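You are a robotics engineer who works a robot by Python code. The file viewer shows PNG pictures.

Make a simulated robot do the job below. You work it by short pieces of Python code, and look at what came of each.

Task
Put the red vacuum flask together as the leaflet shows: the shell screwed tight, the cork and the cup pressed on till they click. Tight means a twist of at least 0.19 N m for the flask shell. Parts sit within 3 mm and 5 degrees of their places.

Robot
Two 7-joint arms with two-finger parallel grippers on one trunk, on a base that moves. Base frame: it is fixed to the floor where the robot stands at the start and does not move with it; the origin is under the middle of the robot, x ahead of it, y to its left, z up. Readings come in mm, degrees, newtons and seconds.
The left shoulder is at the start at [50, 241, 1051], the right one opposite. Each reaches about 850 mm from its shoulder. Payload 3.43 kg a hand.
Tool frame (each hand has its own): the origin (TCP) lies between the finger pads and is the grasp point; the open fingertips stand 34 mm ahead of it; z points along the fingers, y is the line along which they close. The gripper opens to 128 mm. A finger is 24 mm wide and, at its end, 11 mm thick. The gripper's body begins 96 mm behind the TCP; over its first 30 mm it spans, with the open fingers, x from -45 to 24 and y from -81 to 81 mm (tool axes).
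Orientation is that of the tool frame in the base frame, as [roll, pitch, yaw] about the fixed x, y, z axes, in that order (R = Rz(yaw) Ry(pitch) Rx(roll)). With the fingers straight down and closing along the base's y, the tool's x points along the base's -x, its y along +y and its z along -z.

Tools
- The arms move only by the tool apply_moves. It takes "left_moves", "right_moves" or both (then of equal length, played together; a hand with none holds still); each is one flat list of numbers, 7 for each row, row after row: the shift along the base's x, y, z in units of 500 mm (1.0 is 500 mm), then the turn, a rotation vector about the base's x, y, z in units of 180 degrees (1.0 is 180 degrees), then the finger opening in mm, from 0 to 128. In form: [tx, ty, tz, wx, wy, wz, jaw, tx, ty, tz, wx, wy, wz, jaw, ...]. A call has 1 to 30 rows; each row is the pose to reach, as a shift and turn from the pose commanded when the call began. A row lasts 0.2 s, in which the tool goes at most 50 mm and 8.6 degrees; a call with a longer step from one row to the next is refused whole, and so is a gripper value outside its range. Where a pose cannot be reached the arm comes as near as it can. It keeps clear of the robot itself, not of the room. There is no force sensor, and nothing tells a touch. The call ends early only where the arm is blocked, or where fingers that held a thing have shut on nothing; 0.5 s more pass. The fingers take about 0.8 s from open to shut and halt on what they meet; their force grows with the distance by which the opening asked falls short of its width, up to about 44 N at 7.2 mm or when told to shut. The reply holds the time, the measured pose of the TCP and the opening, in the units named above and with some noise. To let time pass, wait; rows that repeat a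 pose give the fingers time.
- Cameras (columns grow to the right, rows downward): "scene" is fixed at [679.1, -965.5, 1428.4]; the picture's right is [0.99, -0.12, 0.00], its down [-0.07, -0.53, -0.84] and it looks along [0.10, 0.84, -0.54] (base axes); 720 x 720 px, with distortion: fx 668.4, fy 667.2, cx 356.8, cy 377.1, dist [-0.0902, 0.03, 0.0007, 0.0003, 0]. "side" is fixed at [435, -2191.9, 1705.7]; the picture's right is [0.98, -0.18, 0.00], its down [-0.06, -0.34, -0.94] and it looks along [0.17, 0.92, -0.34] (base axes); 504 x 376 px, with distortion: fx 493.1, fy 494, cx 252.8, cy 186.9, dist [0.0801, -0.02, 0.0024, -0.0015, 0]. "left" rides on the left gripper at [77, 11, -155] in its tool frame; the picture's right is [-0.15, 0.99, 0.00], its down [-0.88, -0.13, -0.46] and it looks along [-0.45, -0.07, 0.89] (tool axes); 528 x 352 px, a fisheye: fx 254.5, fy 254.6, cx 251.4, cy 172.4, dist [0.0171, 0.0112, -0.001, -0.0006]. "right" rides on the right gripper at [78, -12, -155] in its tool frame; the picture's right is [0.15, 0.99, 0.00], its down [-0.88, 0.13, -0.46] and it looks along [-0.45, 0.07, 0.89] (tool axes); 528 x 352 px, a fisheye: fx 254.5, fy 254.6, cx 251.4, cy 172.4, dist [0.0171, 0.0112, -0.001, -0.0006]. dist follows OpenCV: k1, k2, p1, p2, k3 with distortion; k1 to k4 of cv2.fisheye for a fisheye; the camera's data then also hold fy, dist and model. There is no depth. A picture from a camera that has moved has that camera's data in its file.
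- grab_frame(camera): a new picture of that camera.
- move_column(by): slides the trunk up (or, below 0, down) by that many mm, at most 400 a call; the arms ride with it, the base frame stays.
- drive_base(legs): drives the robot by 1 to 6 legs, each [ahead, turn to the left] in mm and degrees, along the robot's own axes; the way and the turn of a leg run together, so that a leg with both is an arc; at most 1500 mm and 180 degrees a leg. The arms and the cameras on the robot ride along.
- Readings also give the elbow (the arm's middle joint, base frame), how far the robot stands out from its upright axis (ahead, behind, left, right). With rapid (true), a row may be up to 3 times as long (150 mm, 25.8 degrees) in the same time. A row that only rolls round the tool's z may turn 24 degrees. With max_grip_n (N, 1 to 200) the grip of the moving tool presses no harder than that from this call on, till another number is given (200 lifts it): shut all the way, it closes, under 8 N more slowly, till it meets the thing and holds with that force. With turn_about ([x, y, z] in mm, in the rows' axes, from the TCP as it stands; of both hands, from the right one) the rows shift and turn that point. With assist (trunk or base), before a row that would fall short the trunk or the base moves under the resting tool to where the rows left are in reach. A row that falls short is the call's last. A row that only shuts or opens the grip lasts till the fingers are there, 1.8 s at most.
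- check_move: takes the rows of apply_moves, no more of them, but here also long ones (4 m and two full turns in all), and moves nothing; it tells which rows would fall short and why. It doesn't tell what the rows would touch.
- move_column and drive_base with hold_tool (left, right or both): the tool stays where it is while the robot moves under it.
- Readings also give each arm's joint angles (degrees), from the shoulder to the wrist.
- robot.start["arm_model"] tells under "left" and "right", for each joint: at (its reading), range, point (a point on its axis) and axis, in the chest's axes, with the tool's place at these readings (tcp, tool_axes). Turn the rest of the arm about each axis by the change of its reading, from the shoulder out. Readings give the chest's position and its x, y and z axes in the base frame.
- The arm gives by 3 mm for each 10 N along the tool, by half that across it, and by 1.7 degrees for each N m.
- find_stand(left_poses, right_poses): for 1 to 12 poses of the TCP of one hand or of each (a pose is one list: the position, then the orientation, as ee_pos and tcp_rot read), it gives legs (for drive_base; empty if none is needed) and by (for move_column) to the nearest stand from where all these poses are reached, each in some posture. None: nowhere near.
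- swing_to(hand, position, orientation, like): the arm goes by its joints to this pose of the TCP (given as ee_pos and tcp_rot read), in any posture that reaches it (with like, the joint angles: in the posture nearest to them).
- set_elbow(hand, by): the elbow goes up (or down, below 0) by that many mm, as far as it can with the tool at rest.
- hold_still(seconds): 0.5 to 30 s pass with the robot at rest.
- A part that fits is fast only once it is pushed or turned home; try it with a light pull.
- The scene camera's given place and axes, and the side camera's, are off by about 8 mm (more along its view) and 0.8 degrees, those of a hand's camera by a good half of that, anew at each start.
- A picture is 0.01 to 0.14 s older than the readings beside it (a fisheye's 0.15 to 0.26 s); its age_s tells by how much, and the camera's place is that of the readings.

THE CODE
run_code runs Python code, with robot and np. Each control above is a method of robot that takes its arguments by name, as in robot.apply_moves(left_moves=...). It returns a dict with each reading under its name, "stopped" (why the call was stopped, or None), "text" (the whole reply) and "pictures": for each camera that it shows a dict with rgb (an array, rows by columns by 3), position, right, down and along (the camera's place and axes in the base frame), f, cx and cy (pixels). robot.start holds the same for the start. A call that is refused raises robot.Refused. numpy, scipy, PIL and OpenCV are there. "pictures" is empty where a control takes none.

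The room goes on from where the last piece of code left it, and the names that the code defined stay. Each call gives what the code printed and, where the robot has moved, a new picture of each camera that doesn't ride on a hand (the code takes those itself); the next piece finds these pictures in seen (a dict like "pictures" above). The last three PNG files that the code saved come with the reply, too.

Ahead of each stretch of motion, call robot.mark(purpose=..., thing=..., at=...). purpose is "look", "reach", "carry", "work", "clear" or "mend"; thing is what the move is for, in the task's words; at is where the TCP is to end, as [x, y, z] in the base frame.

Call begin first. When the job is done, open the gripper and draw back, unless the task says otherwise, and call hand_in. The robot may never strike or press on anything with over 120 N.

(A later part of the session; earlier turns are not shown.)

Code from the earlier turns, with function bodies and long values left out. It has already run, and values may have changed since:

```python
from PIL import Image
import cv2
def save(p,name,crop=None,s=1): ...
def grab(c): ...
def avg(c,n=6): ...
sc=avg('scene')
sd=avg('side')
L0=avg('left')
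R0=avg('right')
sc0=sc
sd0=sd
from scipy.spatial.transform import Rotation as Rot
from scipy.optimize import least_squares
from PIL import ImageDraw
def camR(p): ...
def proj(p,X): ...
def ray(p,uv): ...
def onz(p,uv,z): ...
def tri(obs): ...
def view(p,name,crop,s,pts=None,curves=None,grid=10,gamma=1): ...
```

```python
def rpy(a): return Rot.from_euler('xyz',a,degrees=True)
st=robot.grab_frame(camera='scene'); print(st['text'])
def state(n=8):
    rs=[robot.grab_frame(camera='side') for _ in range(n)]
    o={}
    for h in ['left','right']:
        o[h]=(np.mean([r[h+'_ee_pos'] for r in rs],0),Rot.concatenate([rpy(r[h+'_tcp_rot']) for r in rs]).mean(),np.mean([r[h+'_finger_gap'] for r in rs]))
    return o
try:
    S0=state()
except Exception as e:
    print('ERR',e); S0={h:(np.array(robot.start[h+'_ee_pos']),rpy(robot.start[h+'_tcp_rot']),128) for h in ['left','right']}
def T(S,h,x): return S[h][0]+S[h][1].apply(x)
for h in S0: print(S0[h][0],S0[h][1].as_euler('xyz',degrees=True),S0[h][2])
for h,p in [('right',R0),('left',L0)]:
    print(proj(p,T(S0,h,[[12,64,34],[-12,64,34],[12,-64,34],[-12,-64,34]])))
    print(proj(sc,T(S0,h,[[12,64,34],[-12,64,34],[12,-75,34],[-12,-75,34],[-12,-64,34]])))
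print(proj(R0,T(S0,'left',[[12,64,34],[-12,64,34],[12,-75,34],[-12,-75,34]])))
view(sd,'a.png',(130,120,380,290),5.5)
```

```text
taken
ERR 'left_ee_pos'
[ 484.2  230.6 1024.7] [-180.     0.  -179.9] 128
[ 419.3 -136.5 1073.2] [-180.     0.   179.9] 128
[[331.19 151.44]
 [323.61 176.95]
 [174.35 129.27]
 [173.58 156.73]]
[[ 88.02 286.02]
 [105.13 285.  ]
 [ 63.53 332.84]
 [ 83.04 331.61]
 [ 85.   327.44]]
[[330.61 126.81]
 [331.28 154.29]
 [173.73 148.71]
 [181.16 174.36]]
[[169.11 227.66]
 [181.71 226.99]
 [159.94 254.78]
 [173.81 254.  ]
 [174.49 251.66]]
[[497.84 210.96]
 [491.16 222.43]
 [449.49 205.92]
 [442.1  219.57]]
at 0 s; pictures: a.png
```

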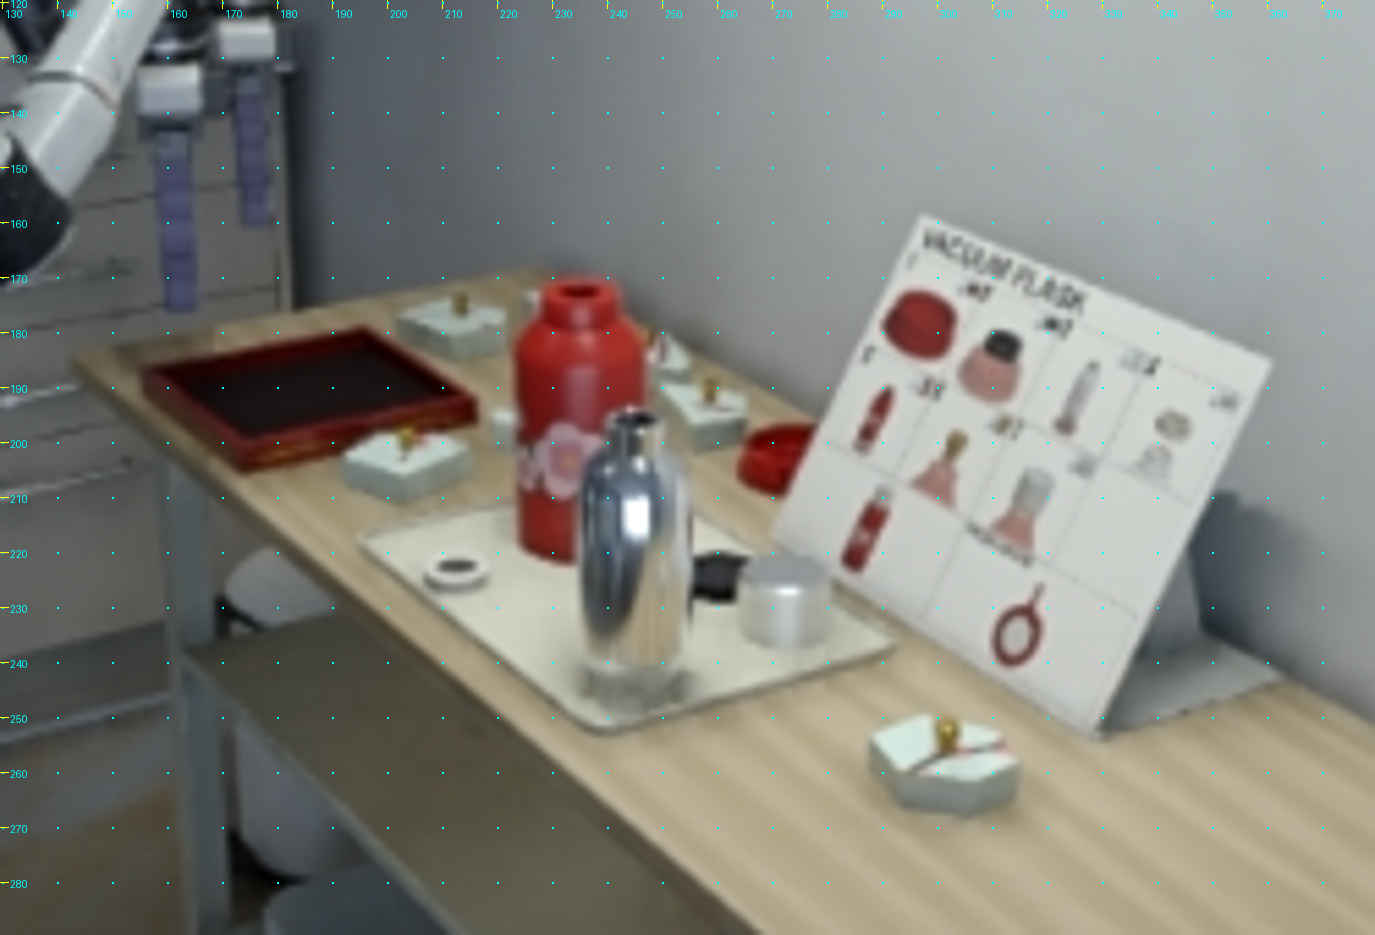

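```python
CAM={'scene':np.zeros(6),'side':np.zeros(6),'left':np.zeros(6),'right':np.zeros(6)}
def corr(p,d=None):
    if d is None: d=CAM[p['name']]
    raw=p.get('raw',p)
    q=dict(p); q['raw']=raw; M=camR(raw)
    u,_,vt=np.linalg.svd(M); M=u@vt
    q['position']=raw['position']+d[:3]@M
    M2=Rot.from_rotvec(np.radians(d[3:])).as_matrix()@M
    q['right'],q['down'],q['along']=M2
    return q
for p,n in [(sc0,'scene'),(sd0,'side'),(L0,'left'),(R0,'right')]: p['name']=n
PIC={'sc0':sc0,'sd0':sd0,'L0':L0,'R0':R0}
# known points: (pic, X, uv, sigma)
KN=[]
def kn(pic,h,x,uv,s=0.7,S=S0): KN.append((pic,T(S,h,x),np.array(uv,float),s))
kn('R0','right',[12,64,34],(333.2,152.3));kn('R0','right',[-12,64,34],(325.5,178));kn('R0','right',[12,-64,34],(165.2,127.7));kn('R0','right',[-12,-64,34],(164,157))
kn('L0','left',[12,64,34],(325,130.3));kn('L0','left',[-12,64,34],(325.5,157));kn('L0','left',[12,-64,34],(172.8,151.5));kn('L0','left',[-12,-64,34],(180.3,175))
kn('sc0','right',[12,64,34],(80.8,287.3));kn('sc0','right',[-12,64,34],(98.6,286.3));kn('sc0','right',[12,-75,34],(55.3,335.3),1);kn('sc0','right',[-12,-64,34],(76,331),1.5)
kn('sc0','left',[-12,64,34],(178.8,227));kn('sc0','left',[12,-75,34],(155.8,255.2),1);kn('sc0','left',[-12,-75,34],(169.3,254.3),1)
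kn('R0','left',[12,64,34],(502,212.7),1);kn('R0','left',[-12,64,34],(495,224),1);kn('R0','left',[12,-75,34],(453.5,208),1);kn('R0','left',[-12,-75,34],(446,221),1)
kn('sd0','right',[0,-75,34],(162.5,176.3));kn('sd0','left',[0,-75,34],(175.8,160.8))
FT={
'ring':{'sc0':(251.8,457.8),'R0':(213.2,196.2),'L0':(76.2,204.2),'sd0':(212.6,222.6)},
'trayA':{'sc0':(129.8,313.3),'R0':(463.3,122),'L0':(290,26),'sd0':(155.3,186.5)},
'trayB':{'sc0':(158,367.3),'R0':(365.3,141.7),'L0':(153.2,108),'sd0':(173.5,200)},
'trayBb':{'sc0':(160.8,380.3),'R0':(359.8,135.8),'sd0':(174,205.3)},
'trayC':{'sc0':(240.8,288.8),'R0':(448,213.5),'sd0':(196,179)},
'trayD':{'sc0':(282.8,335.5),'L0':(232.4,218),'sd0':(216.5,192)},
'knob1':{'sc0':(239.7,365.3),'R0':(330.2,209),'sd0':(203.4,199)},
'fl1':{'sc0':(236.3,377.2),'R0':(319.7,202.2)},
'fl2':{'sc0':(249.3,360.8),'R0':(339.6,213),'L0':(178,194.6)},
'p1a':{'sc0':(235.3,389.3),'R0':(300.8,199)},
'p1b':{'sc0':(273.3,369.3),'R0':(318.7,227.7),'L0':(168,215)},
'p1c':{'sc0':(207.3,374.5),'L0':(148.6,161)},
'knob2':{'sc0':(283.6,279.3),'R0':(435.6,245),'L0':(357.5,208.5),'sd0':(213.3,175)},
'fl3':{'sc0':(265.3,282.3),'R0':(444.5,230.8)},
'fl4':{'sc0':(294,289.6),'L0':(339.8,216.2)},
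'p2a':{'sc0':(277,295),'L0':(328.2,202.5),'R0':(420.5,238)},
'shell':{'sc0':(319.4,307.6),'sd0':(235,172.4)},
'liner':{'sc0':(339,427),'sd0':(244.4,195.5)},
'knob3':{'sc0':(396.8,336.3),'sd0':(258.7,190.7)},
'knob4':{'sc0':(546.5,659),'sd0':(301.8,253.2),'L0':(36.5,288.5)},
'leafA':{'sc0':(519.5,261.3),'sd0':(297,158.3)},
'leafB':{'sc0':(426.3,434),'sd0':(269.8,217.3)},
'leafC':{'sc0':(629,630.5),'sd0':(329,253.7)},
}
FSIG={}
names=list(CAM)
def bundle(verbose=True,extra=None):
    keys=list(FT)
    X0=[tri([(corr(PIC[k]),np.array(uv)) for k,uv in FT[n].items()])[0] for n in keys]
    x0=np.r_[np.concatenate([CAM[n] for n in names]),np.concatenate(X0)]
    pri={'scene':[6,6,14,.6,.6,.6],'side':[6,6,14,.6,.6,.6],'left':[3.5,3.5,9,.4,.4,.4],'right':[3.5,3.5,9,.4,.4,.4]}
    def res(x,show=False):
        D={n:x[6*i:6*i+6] for i,n in enumerate(names)}; X=x[24:].reshape(-1,3)
        P={k:corr(p,D[p['name']]) for k,p in PIC.items()}
        r=[D[n]/pri[n] for n in names]
        for k,Xk,uv,s in KN:
            e=proj(P[k],Xk)[0]-uv; r.append(e/s)
            if show and np.abs(e).max()>show: print('kn',k,uv,e)
        for n,Xn in zip(keys,X):
            for k,uv in FT[n].items():
                e=proj(P[k],Xn)[0]-uv; r.append(e/FSIG.get(n,0.5))
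                if show and np.abs(e).max()>show: print(n,k,e)
        return np.concatenate(r)
    s=least_squares(res,x0,loss='soft_l1',f_scale=2)
    C=np.linalg.inv(s.jac.T@s.jac); sg=np.sqrt(np.diag(C))
    for i,n in enumerate(names):
        CAM[n]=s.x[6*i:6*i+6]
        if verbose: print(n,CAM[n],sg[6*i:6*i+6])
    res(s.x,0.9)
    PT=dict(zip(keys,s.x[24:].reshape(-1,3)))
    if verbose:
        for i,n in enumerate(keys): print(n,PT[n],sg[24+3*i:27+3*i])
    return PT
PT=bundle()
```

```text
scene [ 5.48 -3.05 14.74  0.09  0.14 -0.32] [2.8  2.39 3.63 0.11 0.14 0.22]
side [ 0.23 -1.46 -1.04  0.1  -0.15 -0.  ] [4.84 5.06 9.67 0.13 0.12 0.29]
left [ 2.58 -0.8  -7.43 -0.18 -0.06  0.23] [0.88 1.02 0.85 0.25 0.2  0.13]
right [ 1.51 -2.59 14.55  0.44 -0.4   0.08] [0.64 0.86 0.81 0.23 0.14 0.11]
kn sc0 [ 76. 331.] [ 1.4  -1.41]
kn sc0 [178.8 227. ] [-1.17 -0.16]
p2a R0 [ 1.11 -0.21]
ring [ 623.37 -177.18  796.75] [1.4  1.14 1.6 ]
trayA [372.35 302.56 810.68] [1.   1.05 1.51]
trayB [459.41  80.4  810.79] [1.02 0.9  1.18]
trayBb [458.8   79.63 783.92] [1.13 1.67 1.83]
trayC [595.92 396.41 806.82] [1.42 3.8  2.4 ]
trayD [681.36 168.22 809.34] [1.4  1.19 1.6 ]
knob1 [603.63  51.06 820.54] [1.24 1.47 1.66]
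fl1 [597.27  29.34 810.15] [1.26 1.41 1.7 ]
fl2 [618.56  80.51 810.3 ] [1.2  0.99 1.38]
p1a [596.13  -9.72 810.19] [1.28 1.31 1.7 ]
p1b [660.78  46.79 809.99] [1.3  1.04 1.48]
p1c [546.75  45.52 809.6 ] [1.14 1.11 1.28]
knob2 [689.9  402.18 820.76] [1.55 1.84 1.85]
fl3 [649.84 420.42 808.29] [1.6  3.94 2.54]
fl4 [711.16 371.36 808.74] [1.66 1.73 1.96]
p2a [674.54 346.38 809.61] [1.5  1.58 1.84]
shell [ 735.95 -114.06 1004.2 ] [ 1.74 14.19  6.99]
liner [ 735.78 -381.52  994.79] [1.75 7.12 5.15]
knob3 [890.59 114.29 821.19] [ 4.   18.11  9.97]
knob4 [ 924.81 -571.74  820.93] [2.86 2.48 3.4 ]
leafA [1030.67  -85.07 1045.54] [ 7.97 19.84  8.61]
leafB [ 895.42 -132.06  780.02] [3.2  9.48 7.28]
leafC [1047.65 -524.66  780.06] [4.07 4.18 5.55]
at 0 s; pictures: none, as the robot has not moved
```

```python
sc=corr(sc0);sd=corr(sd0)
def mosaic(ims,name,cols=2):
    w=max(i.width for i in ims);h=max(i.height for i in ims)
    M=Image.new('RGB',(w*cols,h*(-(-len(ims)//cols))))
    for k,i in enumerate(ims): M.paste(i,((k%cols)*w,(k//cols)*h))
    M.save(name)
mosaic([view(sc,None,(400,345,480,415),9,gamma=.7),view(sc,None,(360,440,440,510),9,gamma=.5),view(sc,None,(395,465,475,540),9),view(sc,None,(215,430,295,500),9)],'a.png')
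view(sc,'b.png',(270,285,400,460),7)
view(sc,'c.png',(280,405,410,590),7)
```

```text
at 0 s; pictures: a.png, b.png, c.png
```

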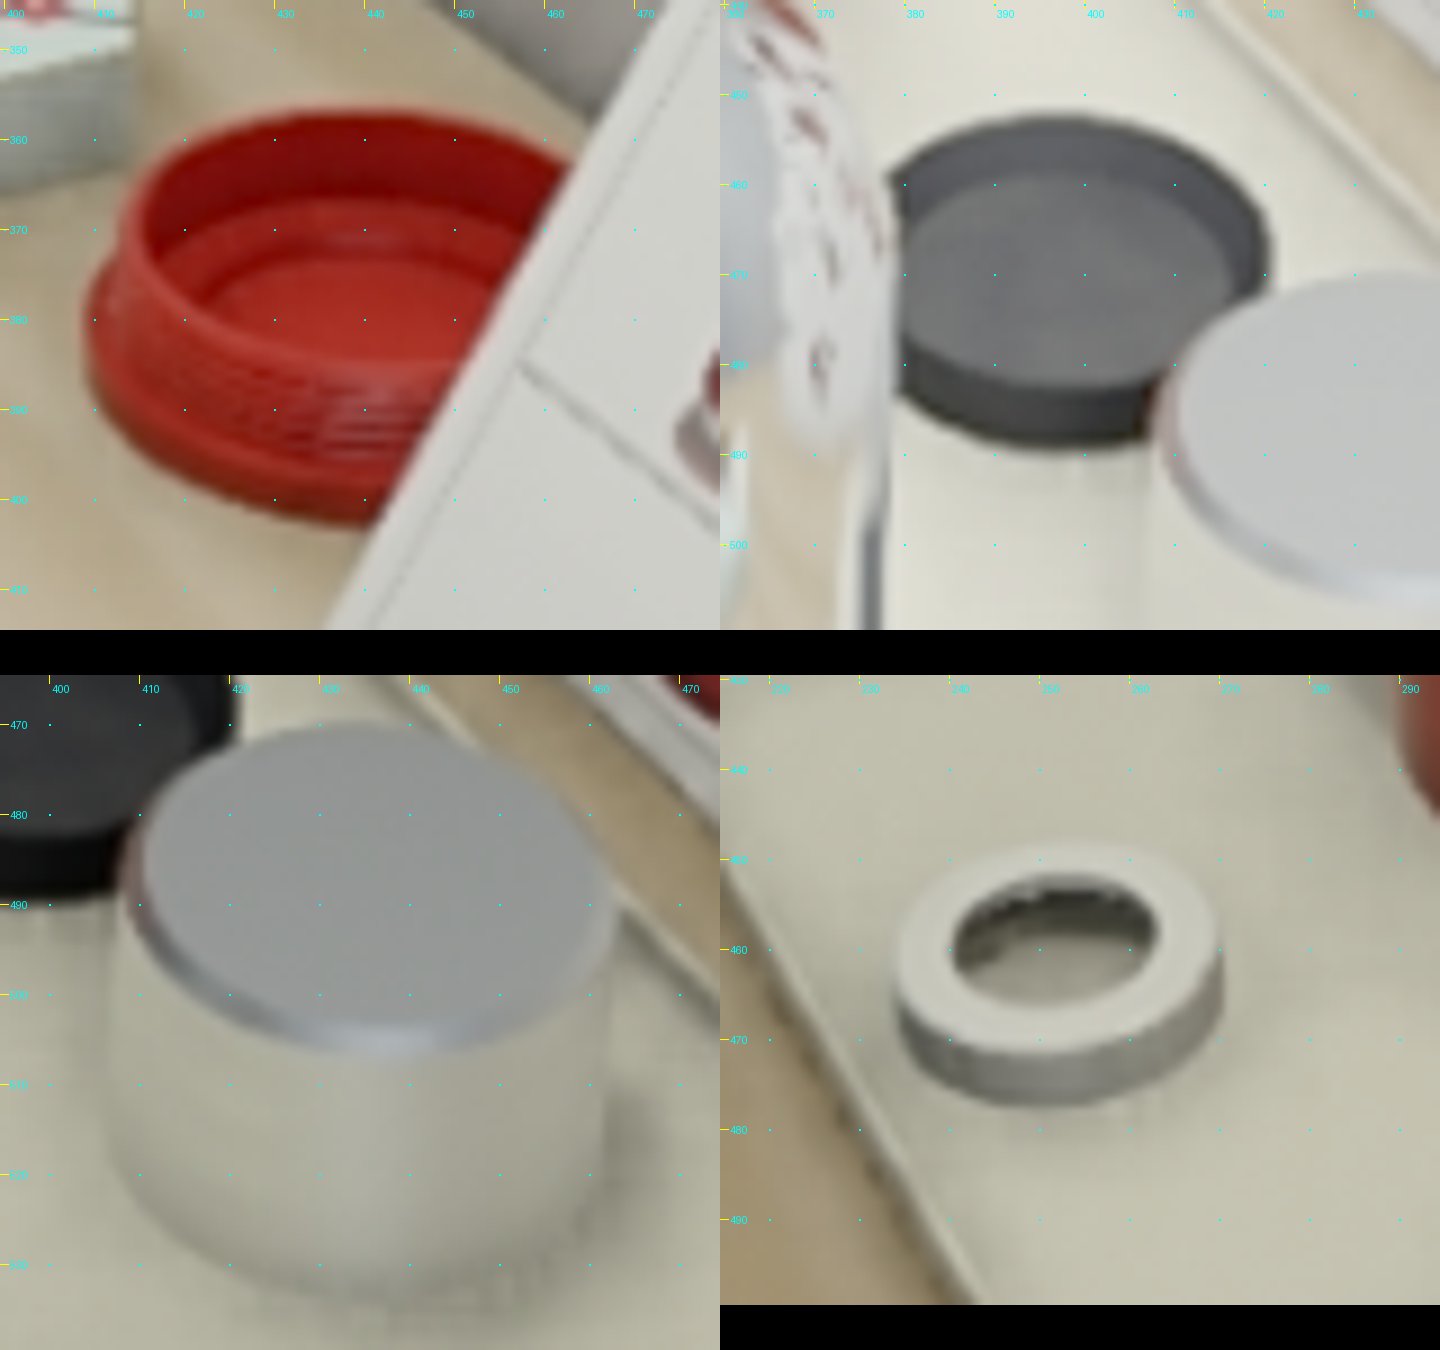

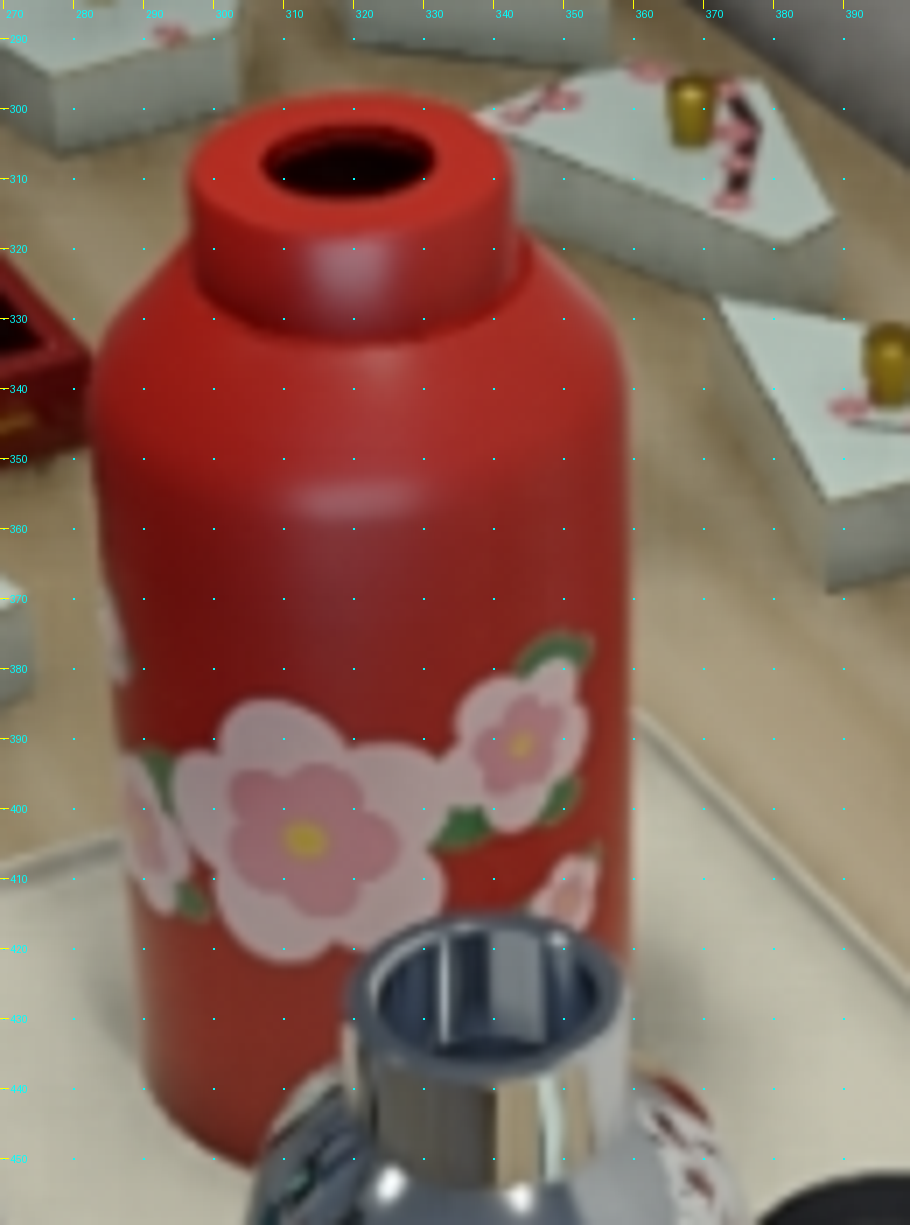

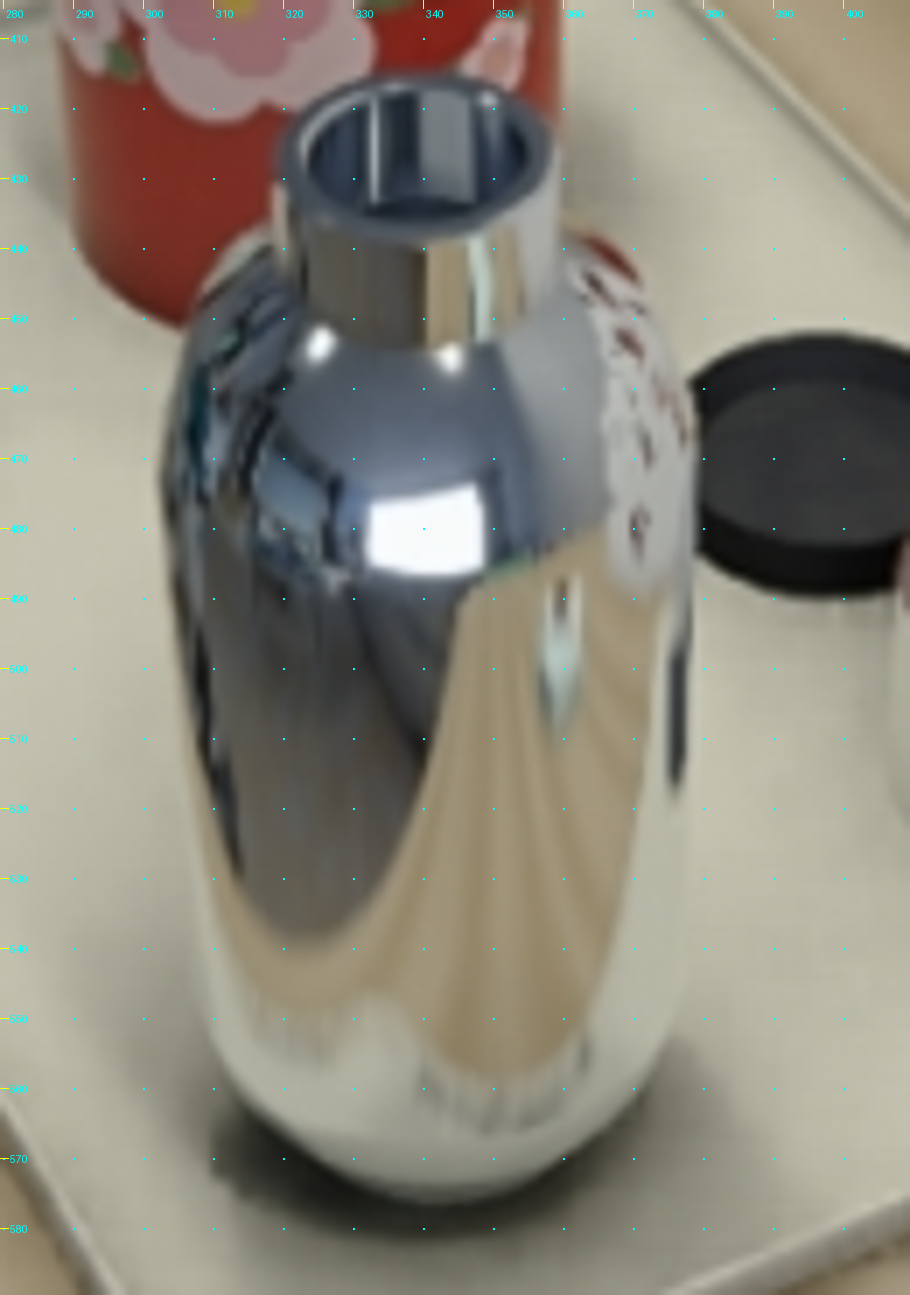

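```python
TH=np.linspace(0,2*np.pi,721)
def circ(c,r,z,n=90):
    t=np.linspace(0,2*np.pi,n,endpoint=False); return np.c_[c[0]+r*np.cos(t),c[1]+r*np.sin(t),np.full(n,z)]
def cdist(p,C,pts):
    U=proj(p,C); pts=np.atleast_2d(np.array(pts,float))
    d=np.linalg.norm(pts[:,None]-U[None],axis=2); i=d.argmin(1)
    t=U[(i+1)%len(U)]-U[i-1]; t/=np.linalg.norm(t,axis=1,keepdims=True)
    e=pts-U[i]; return e[:,0]*t[:,1]-e[:,1]*t[:,0]
def fitc(par,items,fixed={},verbose=True):
    ks=[k for k in par if k not in fixed]
    def res(x):
        v=dict(zip(ks,x)); v.update(fixed)
        return np.concatenate([cdist(corr(p),circ((v['x'],v['y']),v[r],v[z],720),pts) for p,r,z,pts in items])
    s=least_squares(res,[par[k] for k in ks],loss='soft_l1',f_scale=.5,diff_step=1e-4)
    v=dict(zip(ks,s.x)); v.update(fixed)
    if verbose: print({k:round(float(a),1) for k,a in v.items()},'rms',round(float(np.sqrt(np.mean(s.fun**2))),2))
    return v
ZT=784.;ZY=786.5
base=fitc(dict(x=920,y=-20,r1=48,z1=810,r0=53),[(sc,'r1','z1',[(439,356.4),(425,358.2),(417,362.3),(412.8,369),(455,358.8),(462,362),(420,380),(430,384.3),(442,385.8)]),(sc,'r0','z0',[(409,385),(413,392),(420,397.4),(430,401.6),(440,403.2)])],dict(z0=ZT))
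pad=fitc(dict(x=830,y=-220,r=32,z1=798),[(sc,'r','z1',[(397,452.2),(385,454.5),(379,458.5),(410,454.8),(418,460.5),(420.8,467),(398,482.7),(387,480.7)]),(sc,'r','z0',[(380,483.8),(388,488),(398,489.7),(406,488.7)]),(R0,'r','z0',[(186,251.3),(180,253),(194,252.5)])],dict(z0=ZY))
cup=fitc(dict(x=860,y=-320,r=36,z1=836,r1=34),[(sc,'r1','z1',[(434,469.5),(420,472.5),(410.3,485),(420,498.5),(437,503.3),(452,499.5),(461,487),(450,473.5)]),(sc,'r','z0',[(406.5,515),(412,525),(421,531),(435,534),(450,531),(461.5,517)])],dict(z0=ZY))
ring=fitc(dict(x=623,y=-177,r=26,z1=797,r1=17,z0=786),[(sc,'r1','z1',[(240,460.5),(252,451.5),(263.2,458),(251,466.3),(244,454),(260,463)]),(sc,'r','z1',[(253,448.2),(234,462),(250,471.4),(263,468),(269.5,458),(240,469)]),(sc,'r','z0',[(250,477.6),(240,475.3),(263,474.3),(270.4,465),(234.8,468)]),(R0,'r','z0',[(213,182),(205,184.5),(222,185)]),(R0,'r1','z1',[(213,203.4),(204.7,196),(221.3,197)]),(L0,'r1','z1',[(70.2,202),(74,198),(82.5,206),(79,210.7)])])
shell=fitc(dict(x=736,y=-114,r=52,z1=1004,r1=17,r2=32,z2=980,z3=950),[(sc,'r1','z1',[(306.7,308),(319,302.3),(331.8,307),(319,312.8)]),(sc,'r2','z1',[(319,297.5),(296.2,309),(342.6,307),(320,318.2)]),(sc,'r2','z2',[(320,333.4),(305,330.5),(335,330)]),(sc,'r','z0',[(290,438),(295,445.5),(304,451)]),(R0,'r','z0',[(240,219.6),(228,221.5),(220,227),(253,222.3),(260,228)]),(sd,'r','z0',[(232,222),(226,220)]),(sc,'r','z3',[(282,342),(359,340),(320,360)])],dict(z0=ZY))
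print('cork top',tri([(corr(R0),(170.2,238)),(corr(L0),(69.5,248.5))]))
print('liner', tri([(sc,(338.8,426.8)),(corr(L0),(5,297)),(sd,(244.4,195.5))]))
for z in (990,995,1000): fitc(dict(x=736,y=-380,r=20,r1=16),[(sc,'r','z',[(319,427),(339,415),(358.6,426),(339,438.4)]),(sc,'r1','z',[(322,427),(339,417.3),(355.3,426),(339,436)])],dict(z=z))
print('table', onz(sc,[(110.5,300.5),(327,254),(323,719),(250,562)],ZT))
print('tray', onz(sc,[(206,430),(316,618),(503,532)],795))
print('leaf', onz(sc,[(426.3,434),(629,630.5)],ZT), onz(sd,[(362.5,242.5)],ZT))
```

```text
{'x': 947.5, 'y': -3.6, 'r1': 48.6, 'z1': 814.3, 'r0': 54.0, 'z0': 784.0} rms 0.22
{'x': 832.1, 'y': -227.7, 'r': 33.5, 'z1': 799.3, 'z0': 786.5} rms 0.28
{'x': 866.0, 'y': -314.8, 'r': 37.0, 'z1': 836.6, 'r1': 32.6, 'z0': 786.5} rms 0.24
{'x': 623.7, 'y': -178.2, 'r': 26.3, 'z1': 795.9, 'r1': 16.8, 'z0': 783.2} rms 0.28
{'x': 735.8, 'y': -111.8, 'r': 55.9, 'z1': 1003.3, 'r1': 17.4, 'r2': 32.4, 'z2': 980.2, 'z3': 950.9, 'z0': 786.5} rms 0.32
cork top (array([ 737.72, -263.88,  813.05]), [array([-0.1,  0.5]), array([ 0. , -0.4])])
liner (array([ 736.63, -376.05,  992.81]), [array([ 0.4, -1.4]), array([-0.3, -0.9]), array([0.3, 0. ])])
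{'x': 736.2, 'y': -374.1, 'r': 21.3, 'r1': 17.7, 'z': 990.0} rms 0.28
{'x': 735.7, 'y': -380.8, 'r': 21.1, 'r1': 17.5, 'z': 995.0} rms 0.28
{'x': 735.1, 'y': -387.4, 'r': 20.8, 'r1': 17.3, 'z': 1000.0} rms 0.28
table [[ 304.94  429.37  784.  ]
 [ 804.01  624.89  784.  ]
 [ 694.34 -583.91  784.  ]
 [ 621.18 -366.47  784.  ]]
tray [[ 551.63  -96.16  795.  ]
 [ 696.56 -469.18  795.  ]
 [ 945.04 -368.2   795.  ]]
leaf [[ 894.15 -137.13  784.  ]
 [1045.23 -527.33  784.  ]] [[1216.16 -460.04  784.  ]]
at 0 s; pictures: none, as the robot has not moved
```

```python
view(sd,'a.png',(0,150,260,376),5,gamma=.7)
view(sc,'b.png',(0,420,340,720),4,gamma=.6,grid=20)
for P in ([[947,-4,830,180,0,180]],[[947,-4,1245,180,0,180]],[[947,-4,830,180,0,180],[947,-4,1245,180,0,180],[947,-4,1030,180,0,180],[736,-380,1000,180,0,180],[866,-315,830,180,0,180],[624,-178,822,180,0,180]]):
    print(robot.find_stand(right_poses=P)['text']); print(robot.find_stand(left_poses=P)['text'])
print(tri([(sc,(43,548)),(sd,(112,284))]),tri([(sc,(7,662)),(sd,(107,315))]))
```

```text
legs: [[225.0, 0.0], [0.0, 60.0]]
by: 0.0
legs: [[0.0, -36.9], [375.0, 0.0], [0.0, 6.9]]
by: 0.0
legs: [[0.0, -36.9], [375.0, 0.0], [0.0, 126.9]]
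by: 100.0
legs: [[0.0, -36.9], [375.0, 0.0], [0.0, -23.1]]
by: 100.0
legs: None
by: None
legs: None
by: None
(array([133.88, 103.89, 370.27]), [array([-0.8, -0.6]), array([0.3, 0.3])]) (array([ 138.57, -177.28,  375.61]), [array([-2.6, -1.6]), array([1. , 0.7])])
at 0 s; pictures: scene, side, a.png, b.png
```

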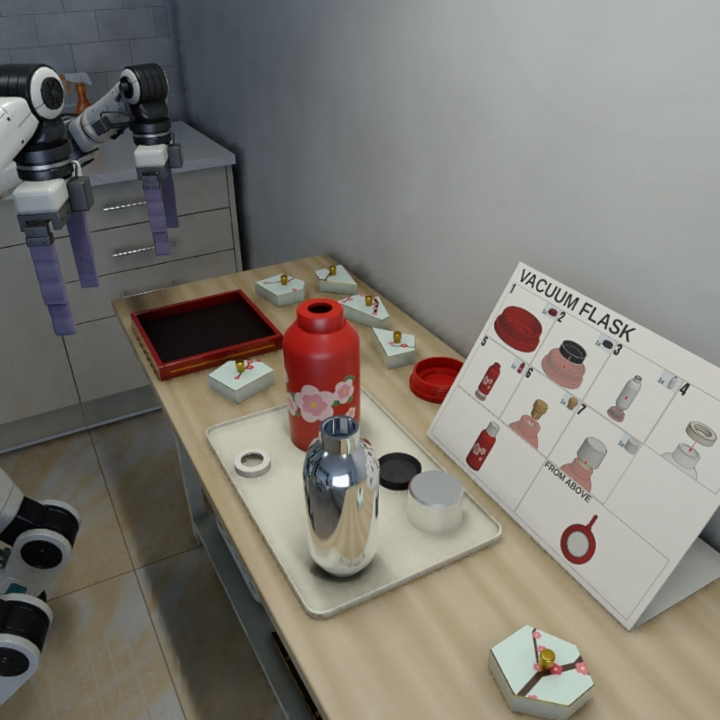

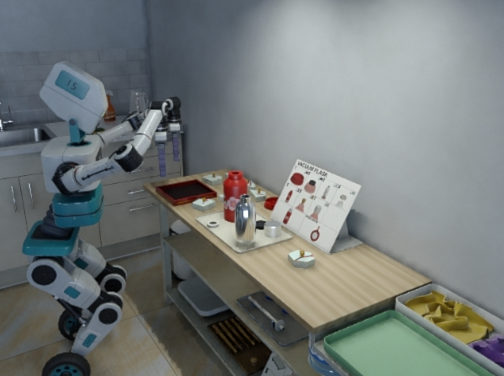

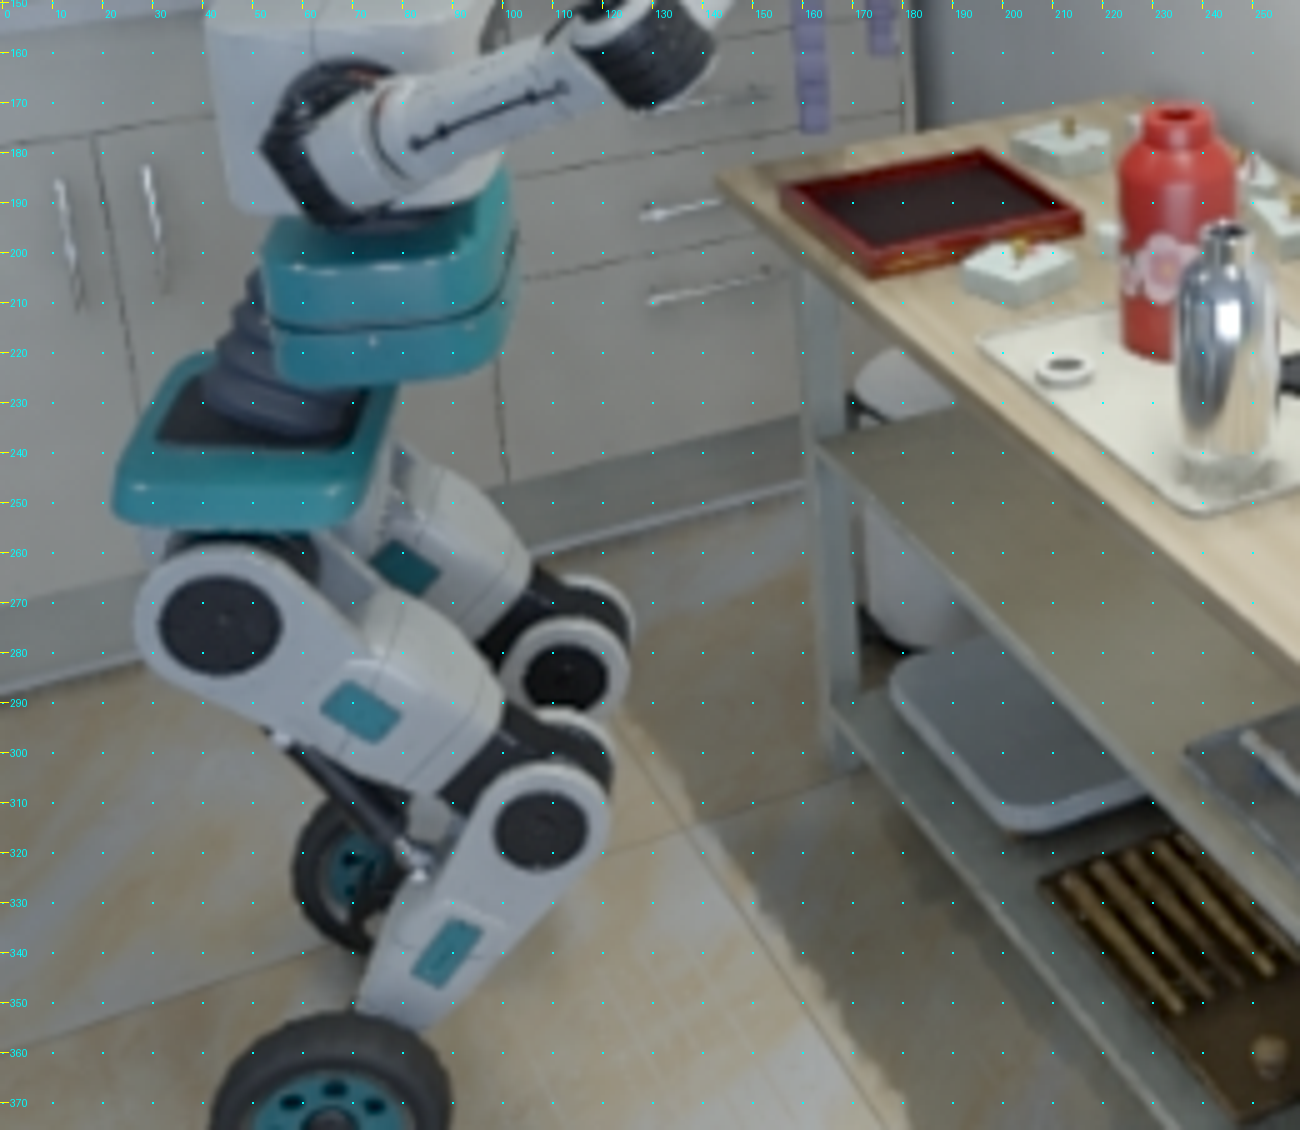

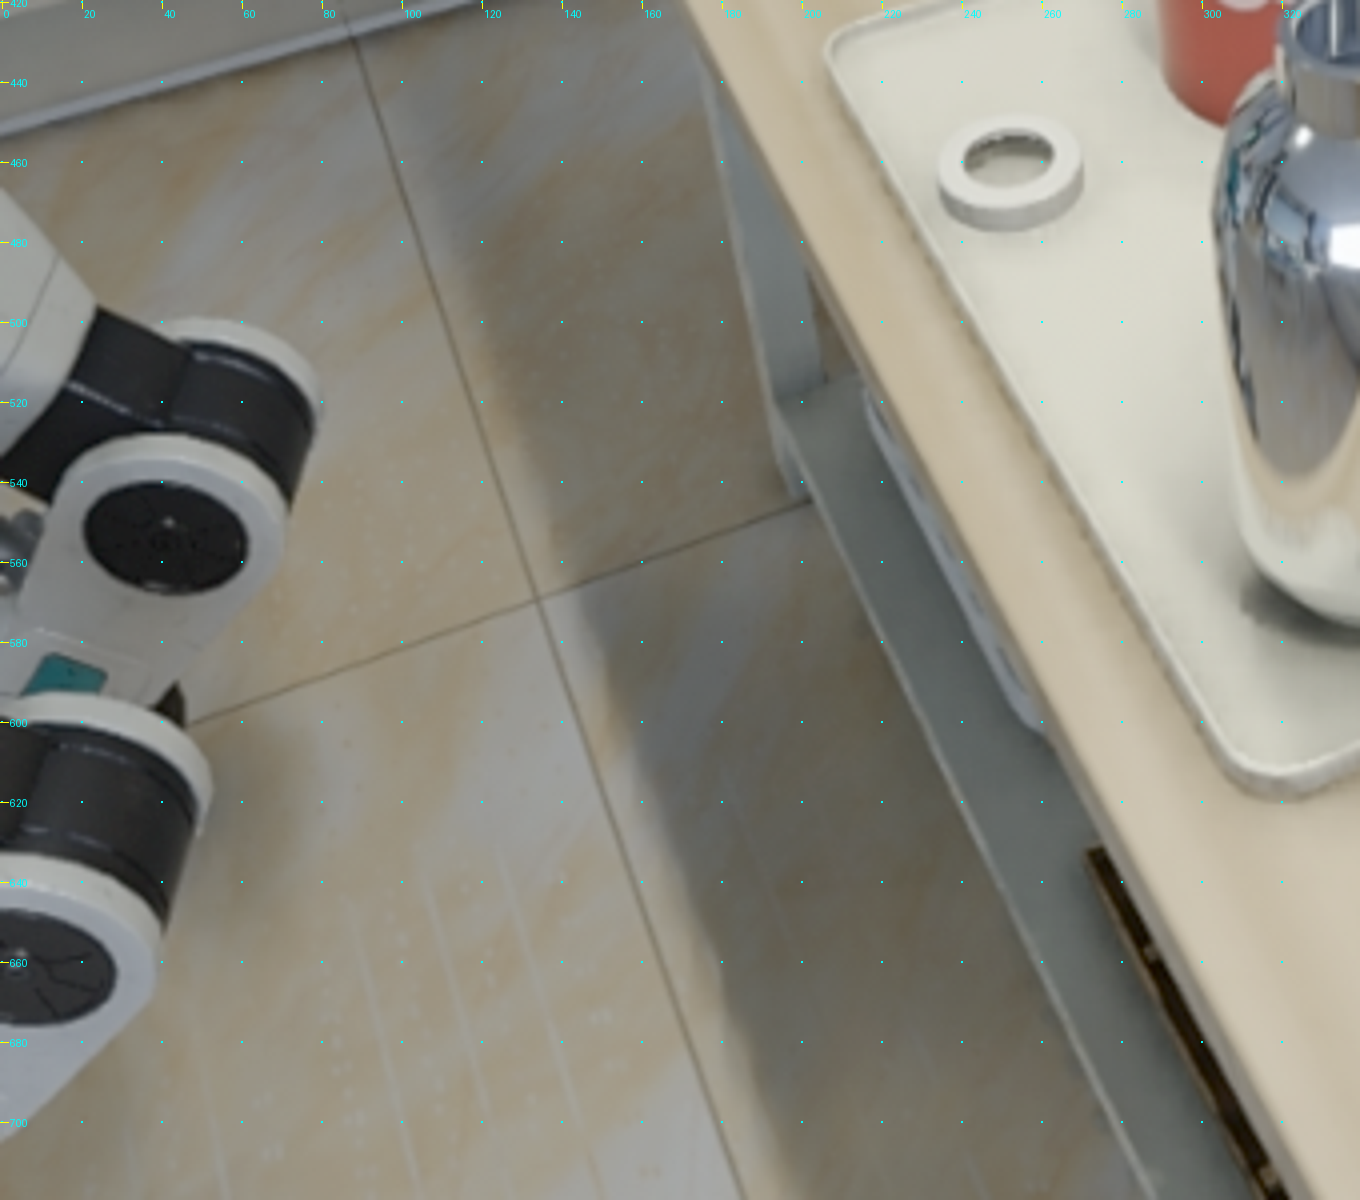

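```python
a0=np.array([304.94,429.37]);a1=np.array([694.34,-583.91])
tv=(a0-a1)/np.linalg.norm(a0-a1); nv=np.array([tv[1],-tv[0]]); print(nv,tv,np.degrees(np.arctan2(nv[1],nv[0])))
def nt(X): X=np.atleast_2d(X); return np.c_[X[:,:2]@nv,X[:,:2]@tv]
A=PT['leafA'];B=PT['leafB'];C=PT['leafC']
W=int(np.linalg.norm(C-B)*3.6);H=int(np.linalg.norm(A-B)*3.6)
uu,vv=np.meshgrid(np.arange(W)/W,np.arange(H)/H)
X=A+uu.reshape(-1,1)*(C-B)+vv.reshape(-1,1)*(B-A)
U=proj(sc,X).reshape(H,W,2).astype(np.float32)
Image.fromarray(cv2.remap(sc['rgb'],U[...,0],U[...,1],cv2.INTER_CUBIC)).save('a.png')
view(corr(L0),'b.png',(360,0,528,150),7,gamma=.6)
mosaic([view(sc,None,(130,0,330,290),3.5,gamma=.5,grid=20),view(sd,None,(100,0,240,200),5,gamma=.6,grid=20)],'c.png')
```

```text
[0.93 0.36] [-0.36  0.93] 21.021595152572644
at 0 s; pictures: a.png, b.png, c.png
```

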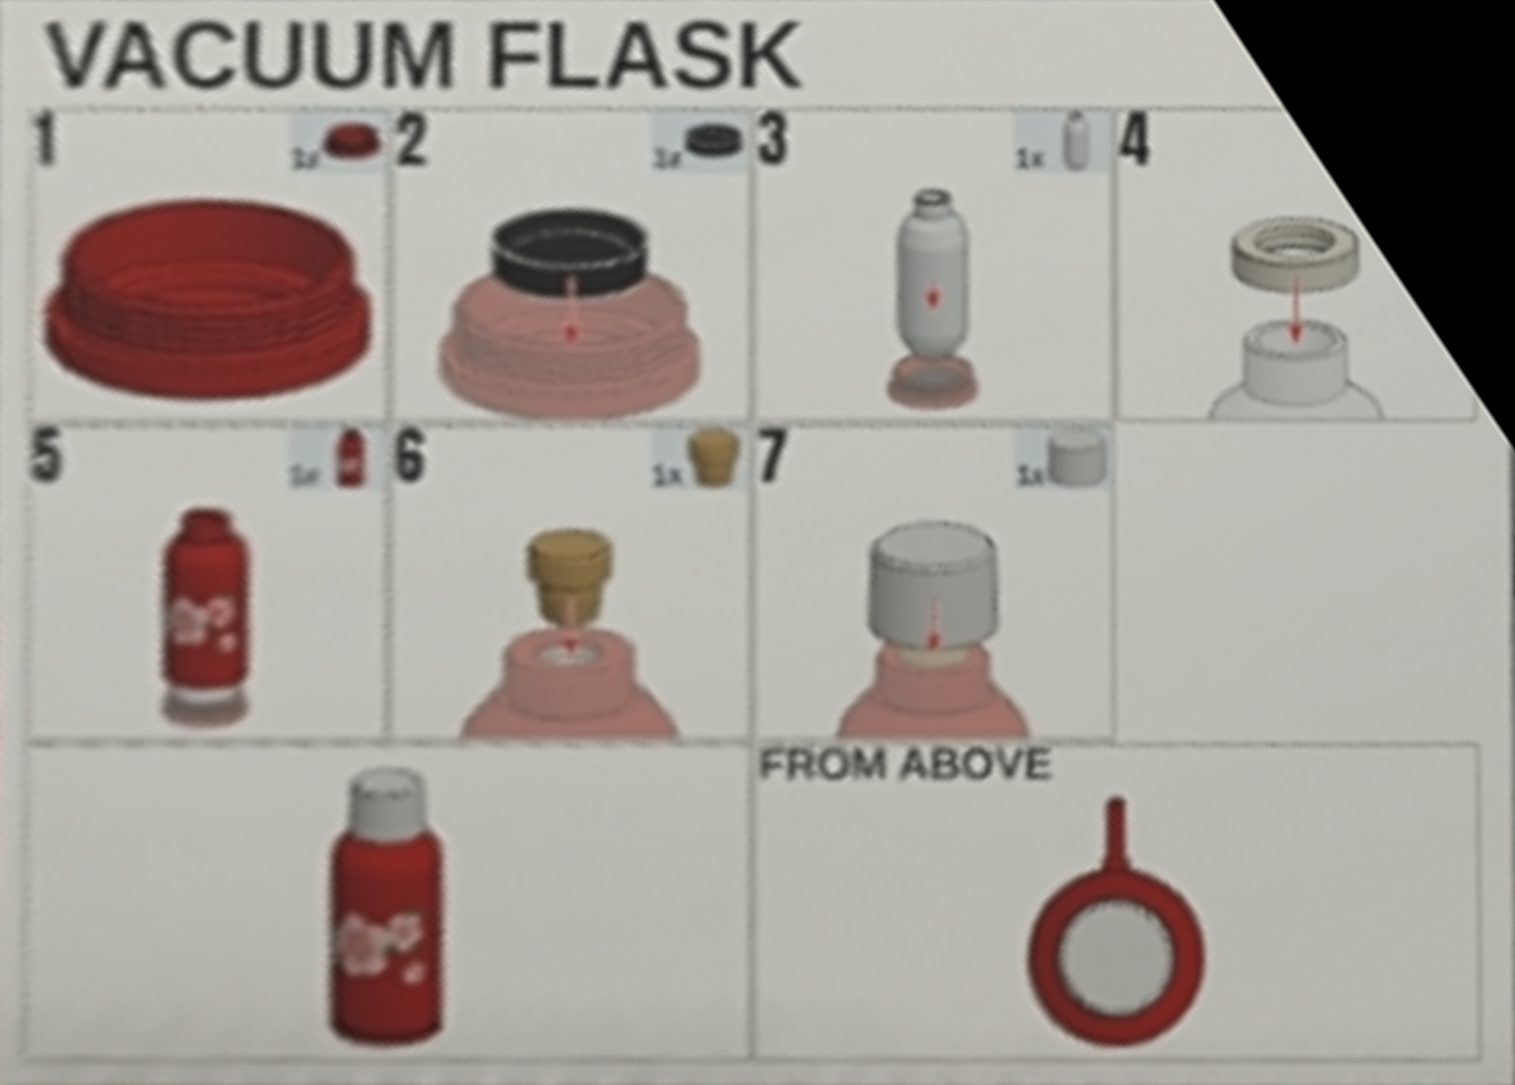

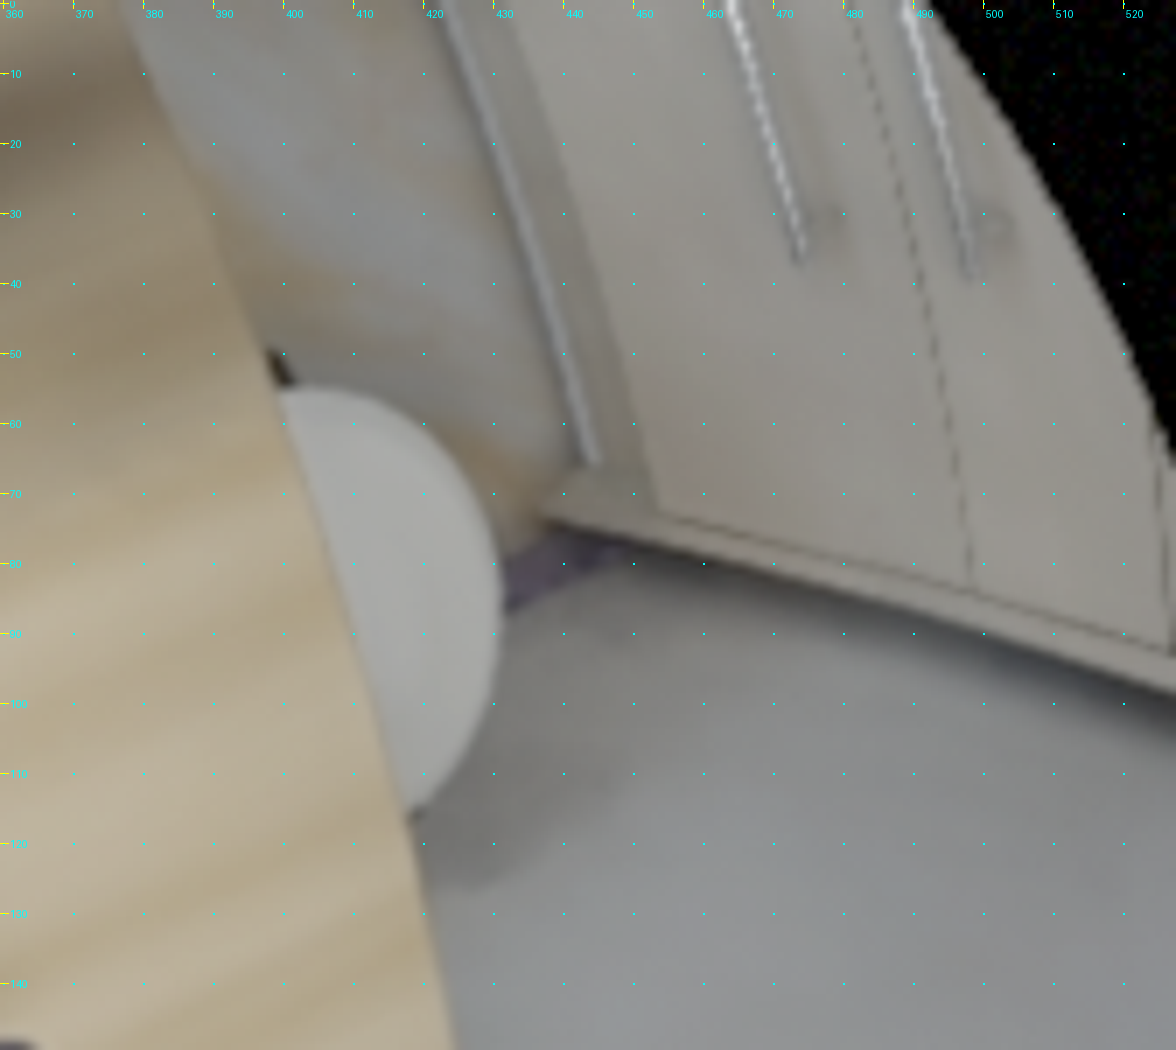

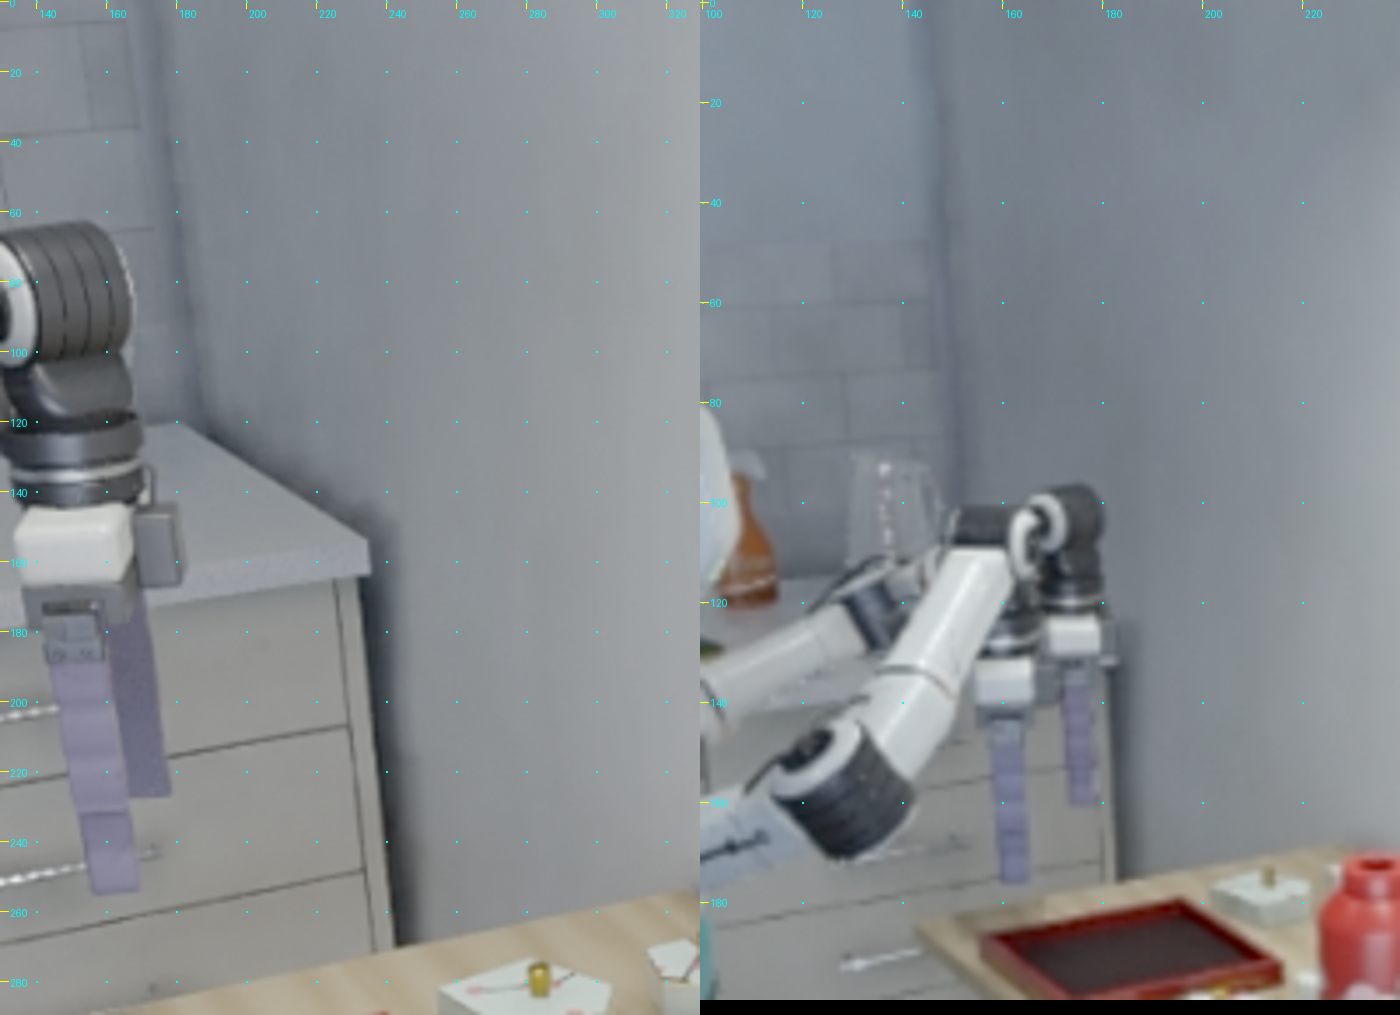

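```python
Lc=corr(L0)
print('skirting',nt(onz(Lc,[(431,80),(439,76)],0)),'cab corner',nt(onz(Lc,[(436.5,74)],0)))
print('counter corner',tri([(sc,(234.5,154)),(sd,(182.5,131))]))
print(nt(onz(sc,[(234.5,154),(182,120.5),(187,118)],900)))
print('back edge',nt(onz(sc,[(327,254),(400,309),(446,345),(465,359.5),(719,555)],ZT)))
print('leaf',nt(np.array([A,B,C])),nt(onz(sc,[(426.3,434),(629,630.5)],ZT)))
for n,o in dict(base=base,pad=pad,cup=cup,ring=ring,shell=shell).items(): print(n,nt(np.array([o['x'],o['y']])))
print('leg foot',nt(onz(sc,[(197,543)],0)),nt(onz(sd,[(166,302)],0)))
AM=robot.start['arm_model']
def fk(h,q,jac=False):
    m=AM[h]; R=np.eye(3); t=np.zeros(3); axs=[];pts=[]
    for i in range(7):
        a=np.array(m['axis'][i]);a=a/np.linalg.norm(a);p=np.array(m['point'][i])
        axs.append(R@a);pts.append(R@p+t)
        th=np.radians(q[i]-m['at'][i]);K=np.array([[0,-a[2],a[1]],[a[2],0,-a[0]],[-a[1],a[0],0]])
        Ri=np.eye(3)+np.sin(th)*K+(1-np.cos(th))*K@K
        t=t+R@(p-Ri@p);R=R@Ri
    P=R@np.array(m['tcp'])+t; M=R@np.array(m['tool_axes']).T
    if jac:
        J=np.array([np.r_[np.cross(a,P-p),a*200] for a,p in zip(axs,pts)]).T*np.pi/180
        return P,M,J,pts
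    return P,M
for e in (2,10,20,30,40,90,144):
    q=list(AM['right']['at']);q[3]=e;pts=fk('right',q,True)[3];print(e,np.linalg.norm(pts[5]-pts[1]))
```

```text
skirting [[974.38 890.43]
 [974.05 951.6 ]] cab corner [[957.22 937.79]]
counter corner (array([ 563.7 , 1228.54,  887.12]), [array([0.2, 3.3]), array([-0.1, -1.4])])
[[ 963.92  934.29]
 [ 963.76 1554.55]
 [ 994.09 1591.7 ]]
back edge [[ 974.66  294.88]
 [ 975.3   -56.82]
 [ 973.03 -230.78]
 [ 973.09 -292.57]
 [ 974.2  -843.89]]
leaf [[ 931.55 -449.13]
 [ 788.45 -444.48]
 [ 789.72 -865.56]] [[ 785.45 -448.76]
 [ 786.5  -867.18]]
base [[ 883.18 -343.21]]
pad [[ 695.06 -511.  ]]
cup [[ 695.49 -604.5 ]]
ring [[ 518.24 -390.04]]
shell [[ 646.77 -368.3 ]]
leg foot [[521.56 273.47]] [[528.61 297.28]]
2 610.4860416290942
10 611.053338574512
20 607.5782397821927
30 599.4803644051838
40 586.8213942230549
90 459.65369453144496
144 226.79225495703014
at 0 s; pictures: none, as the robot has not moved
```

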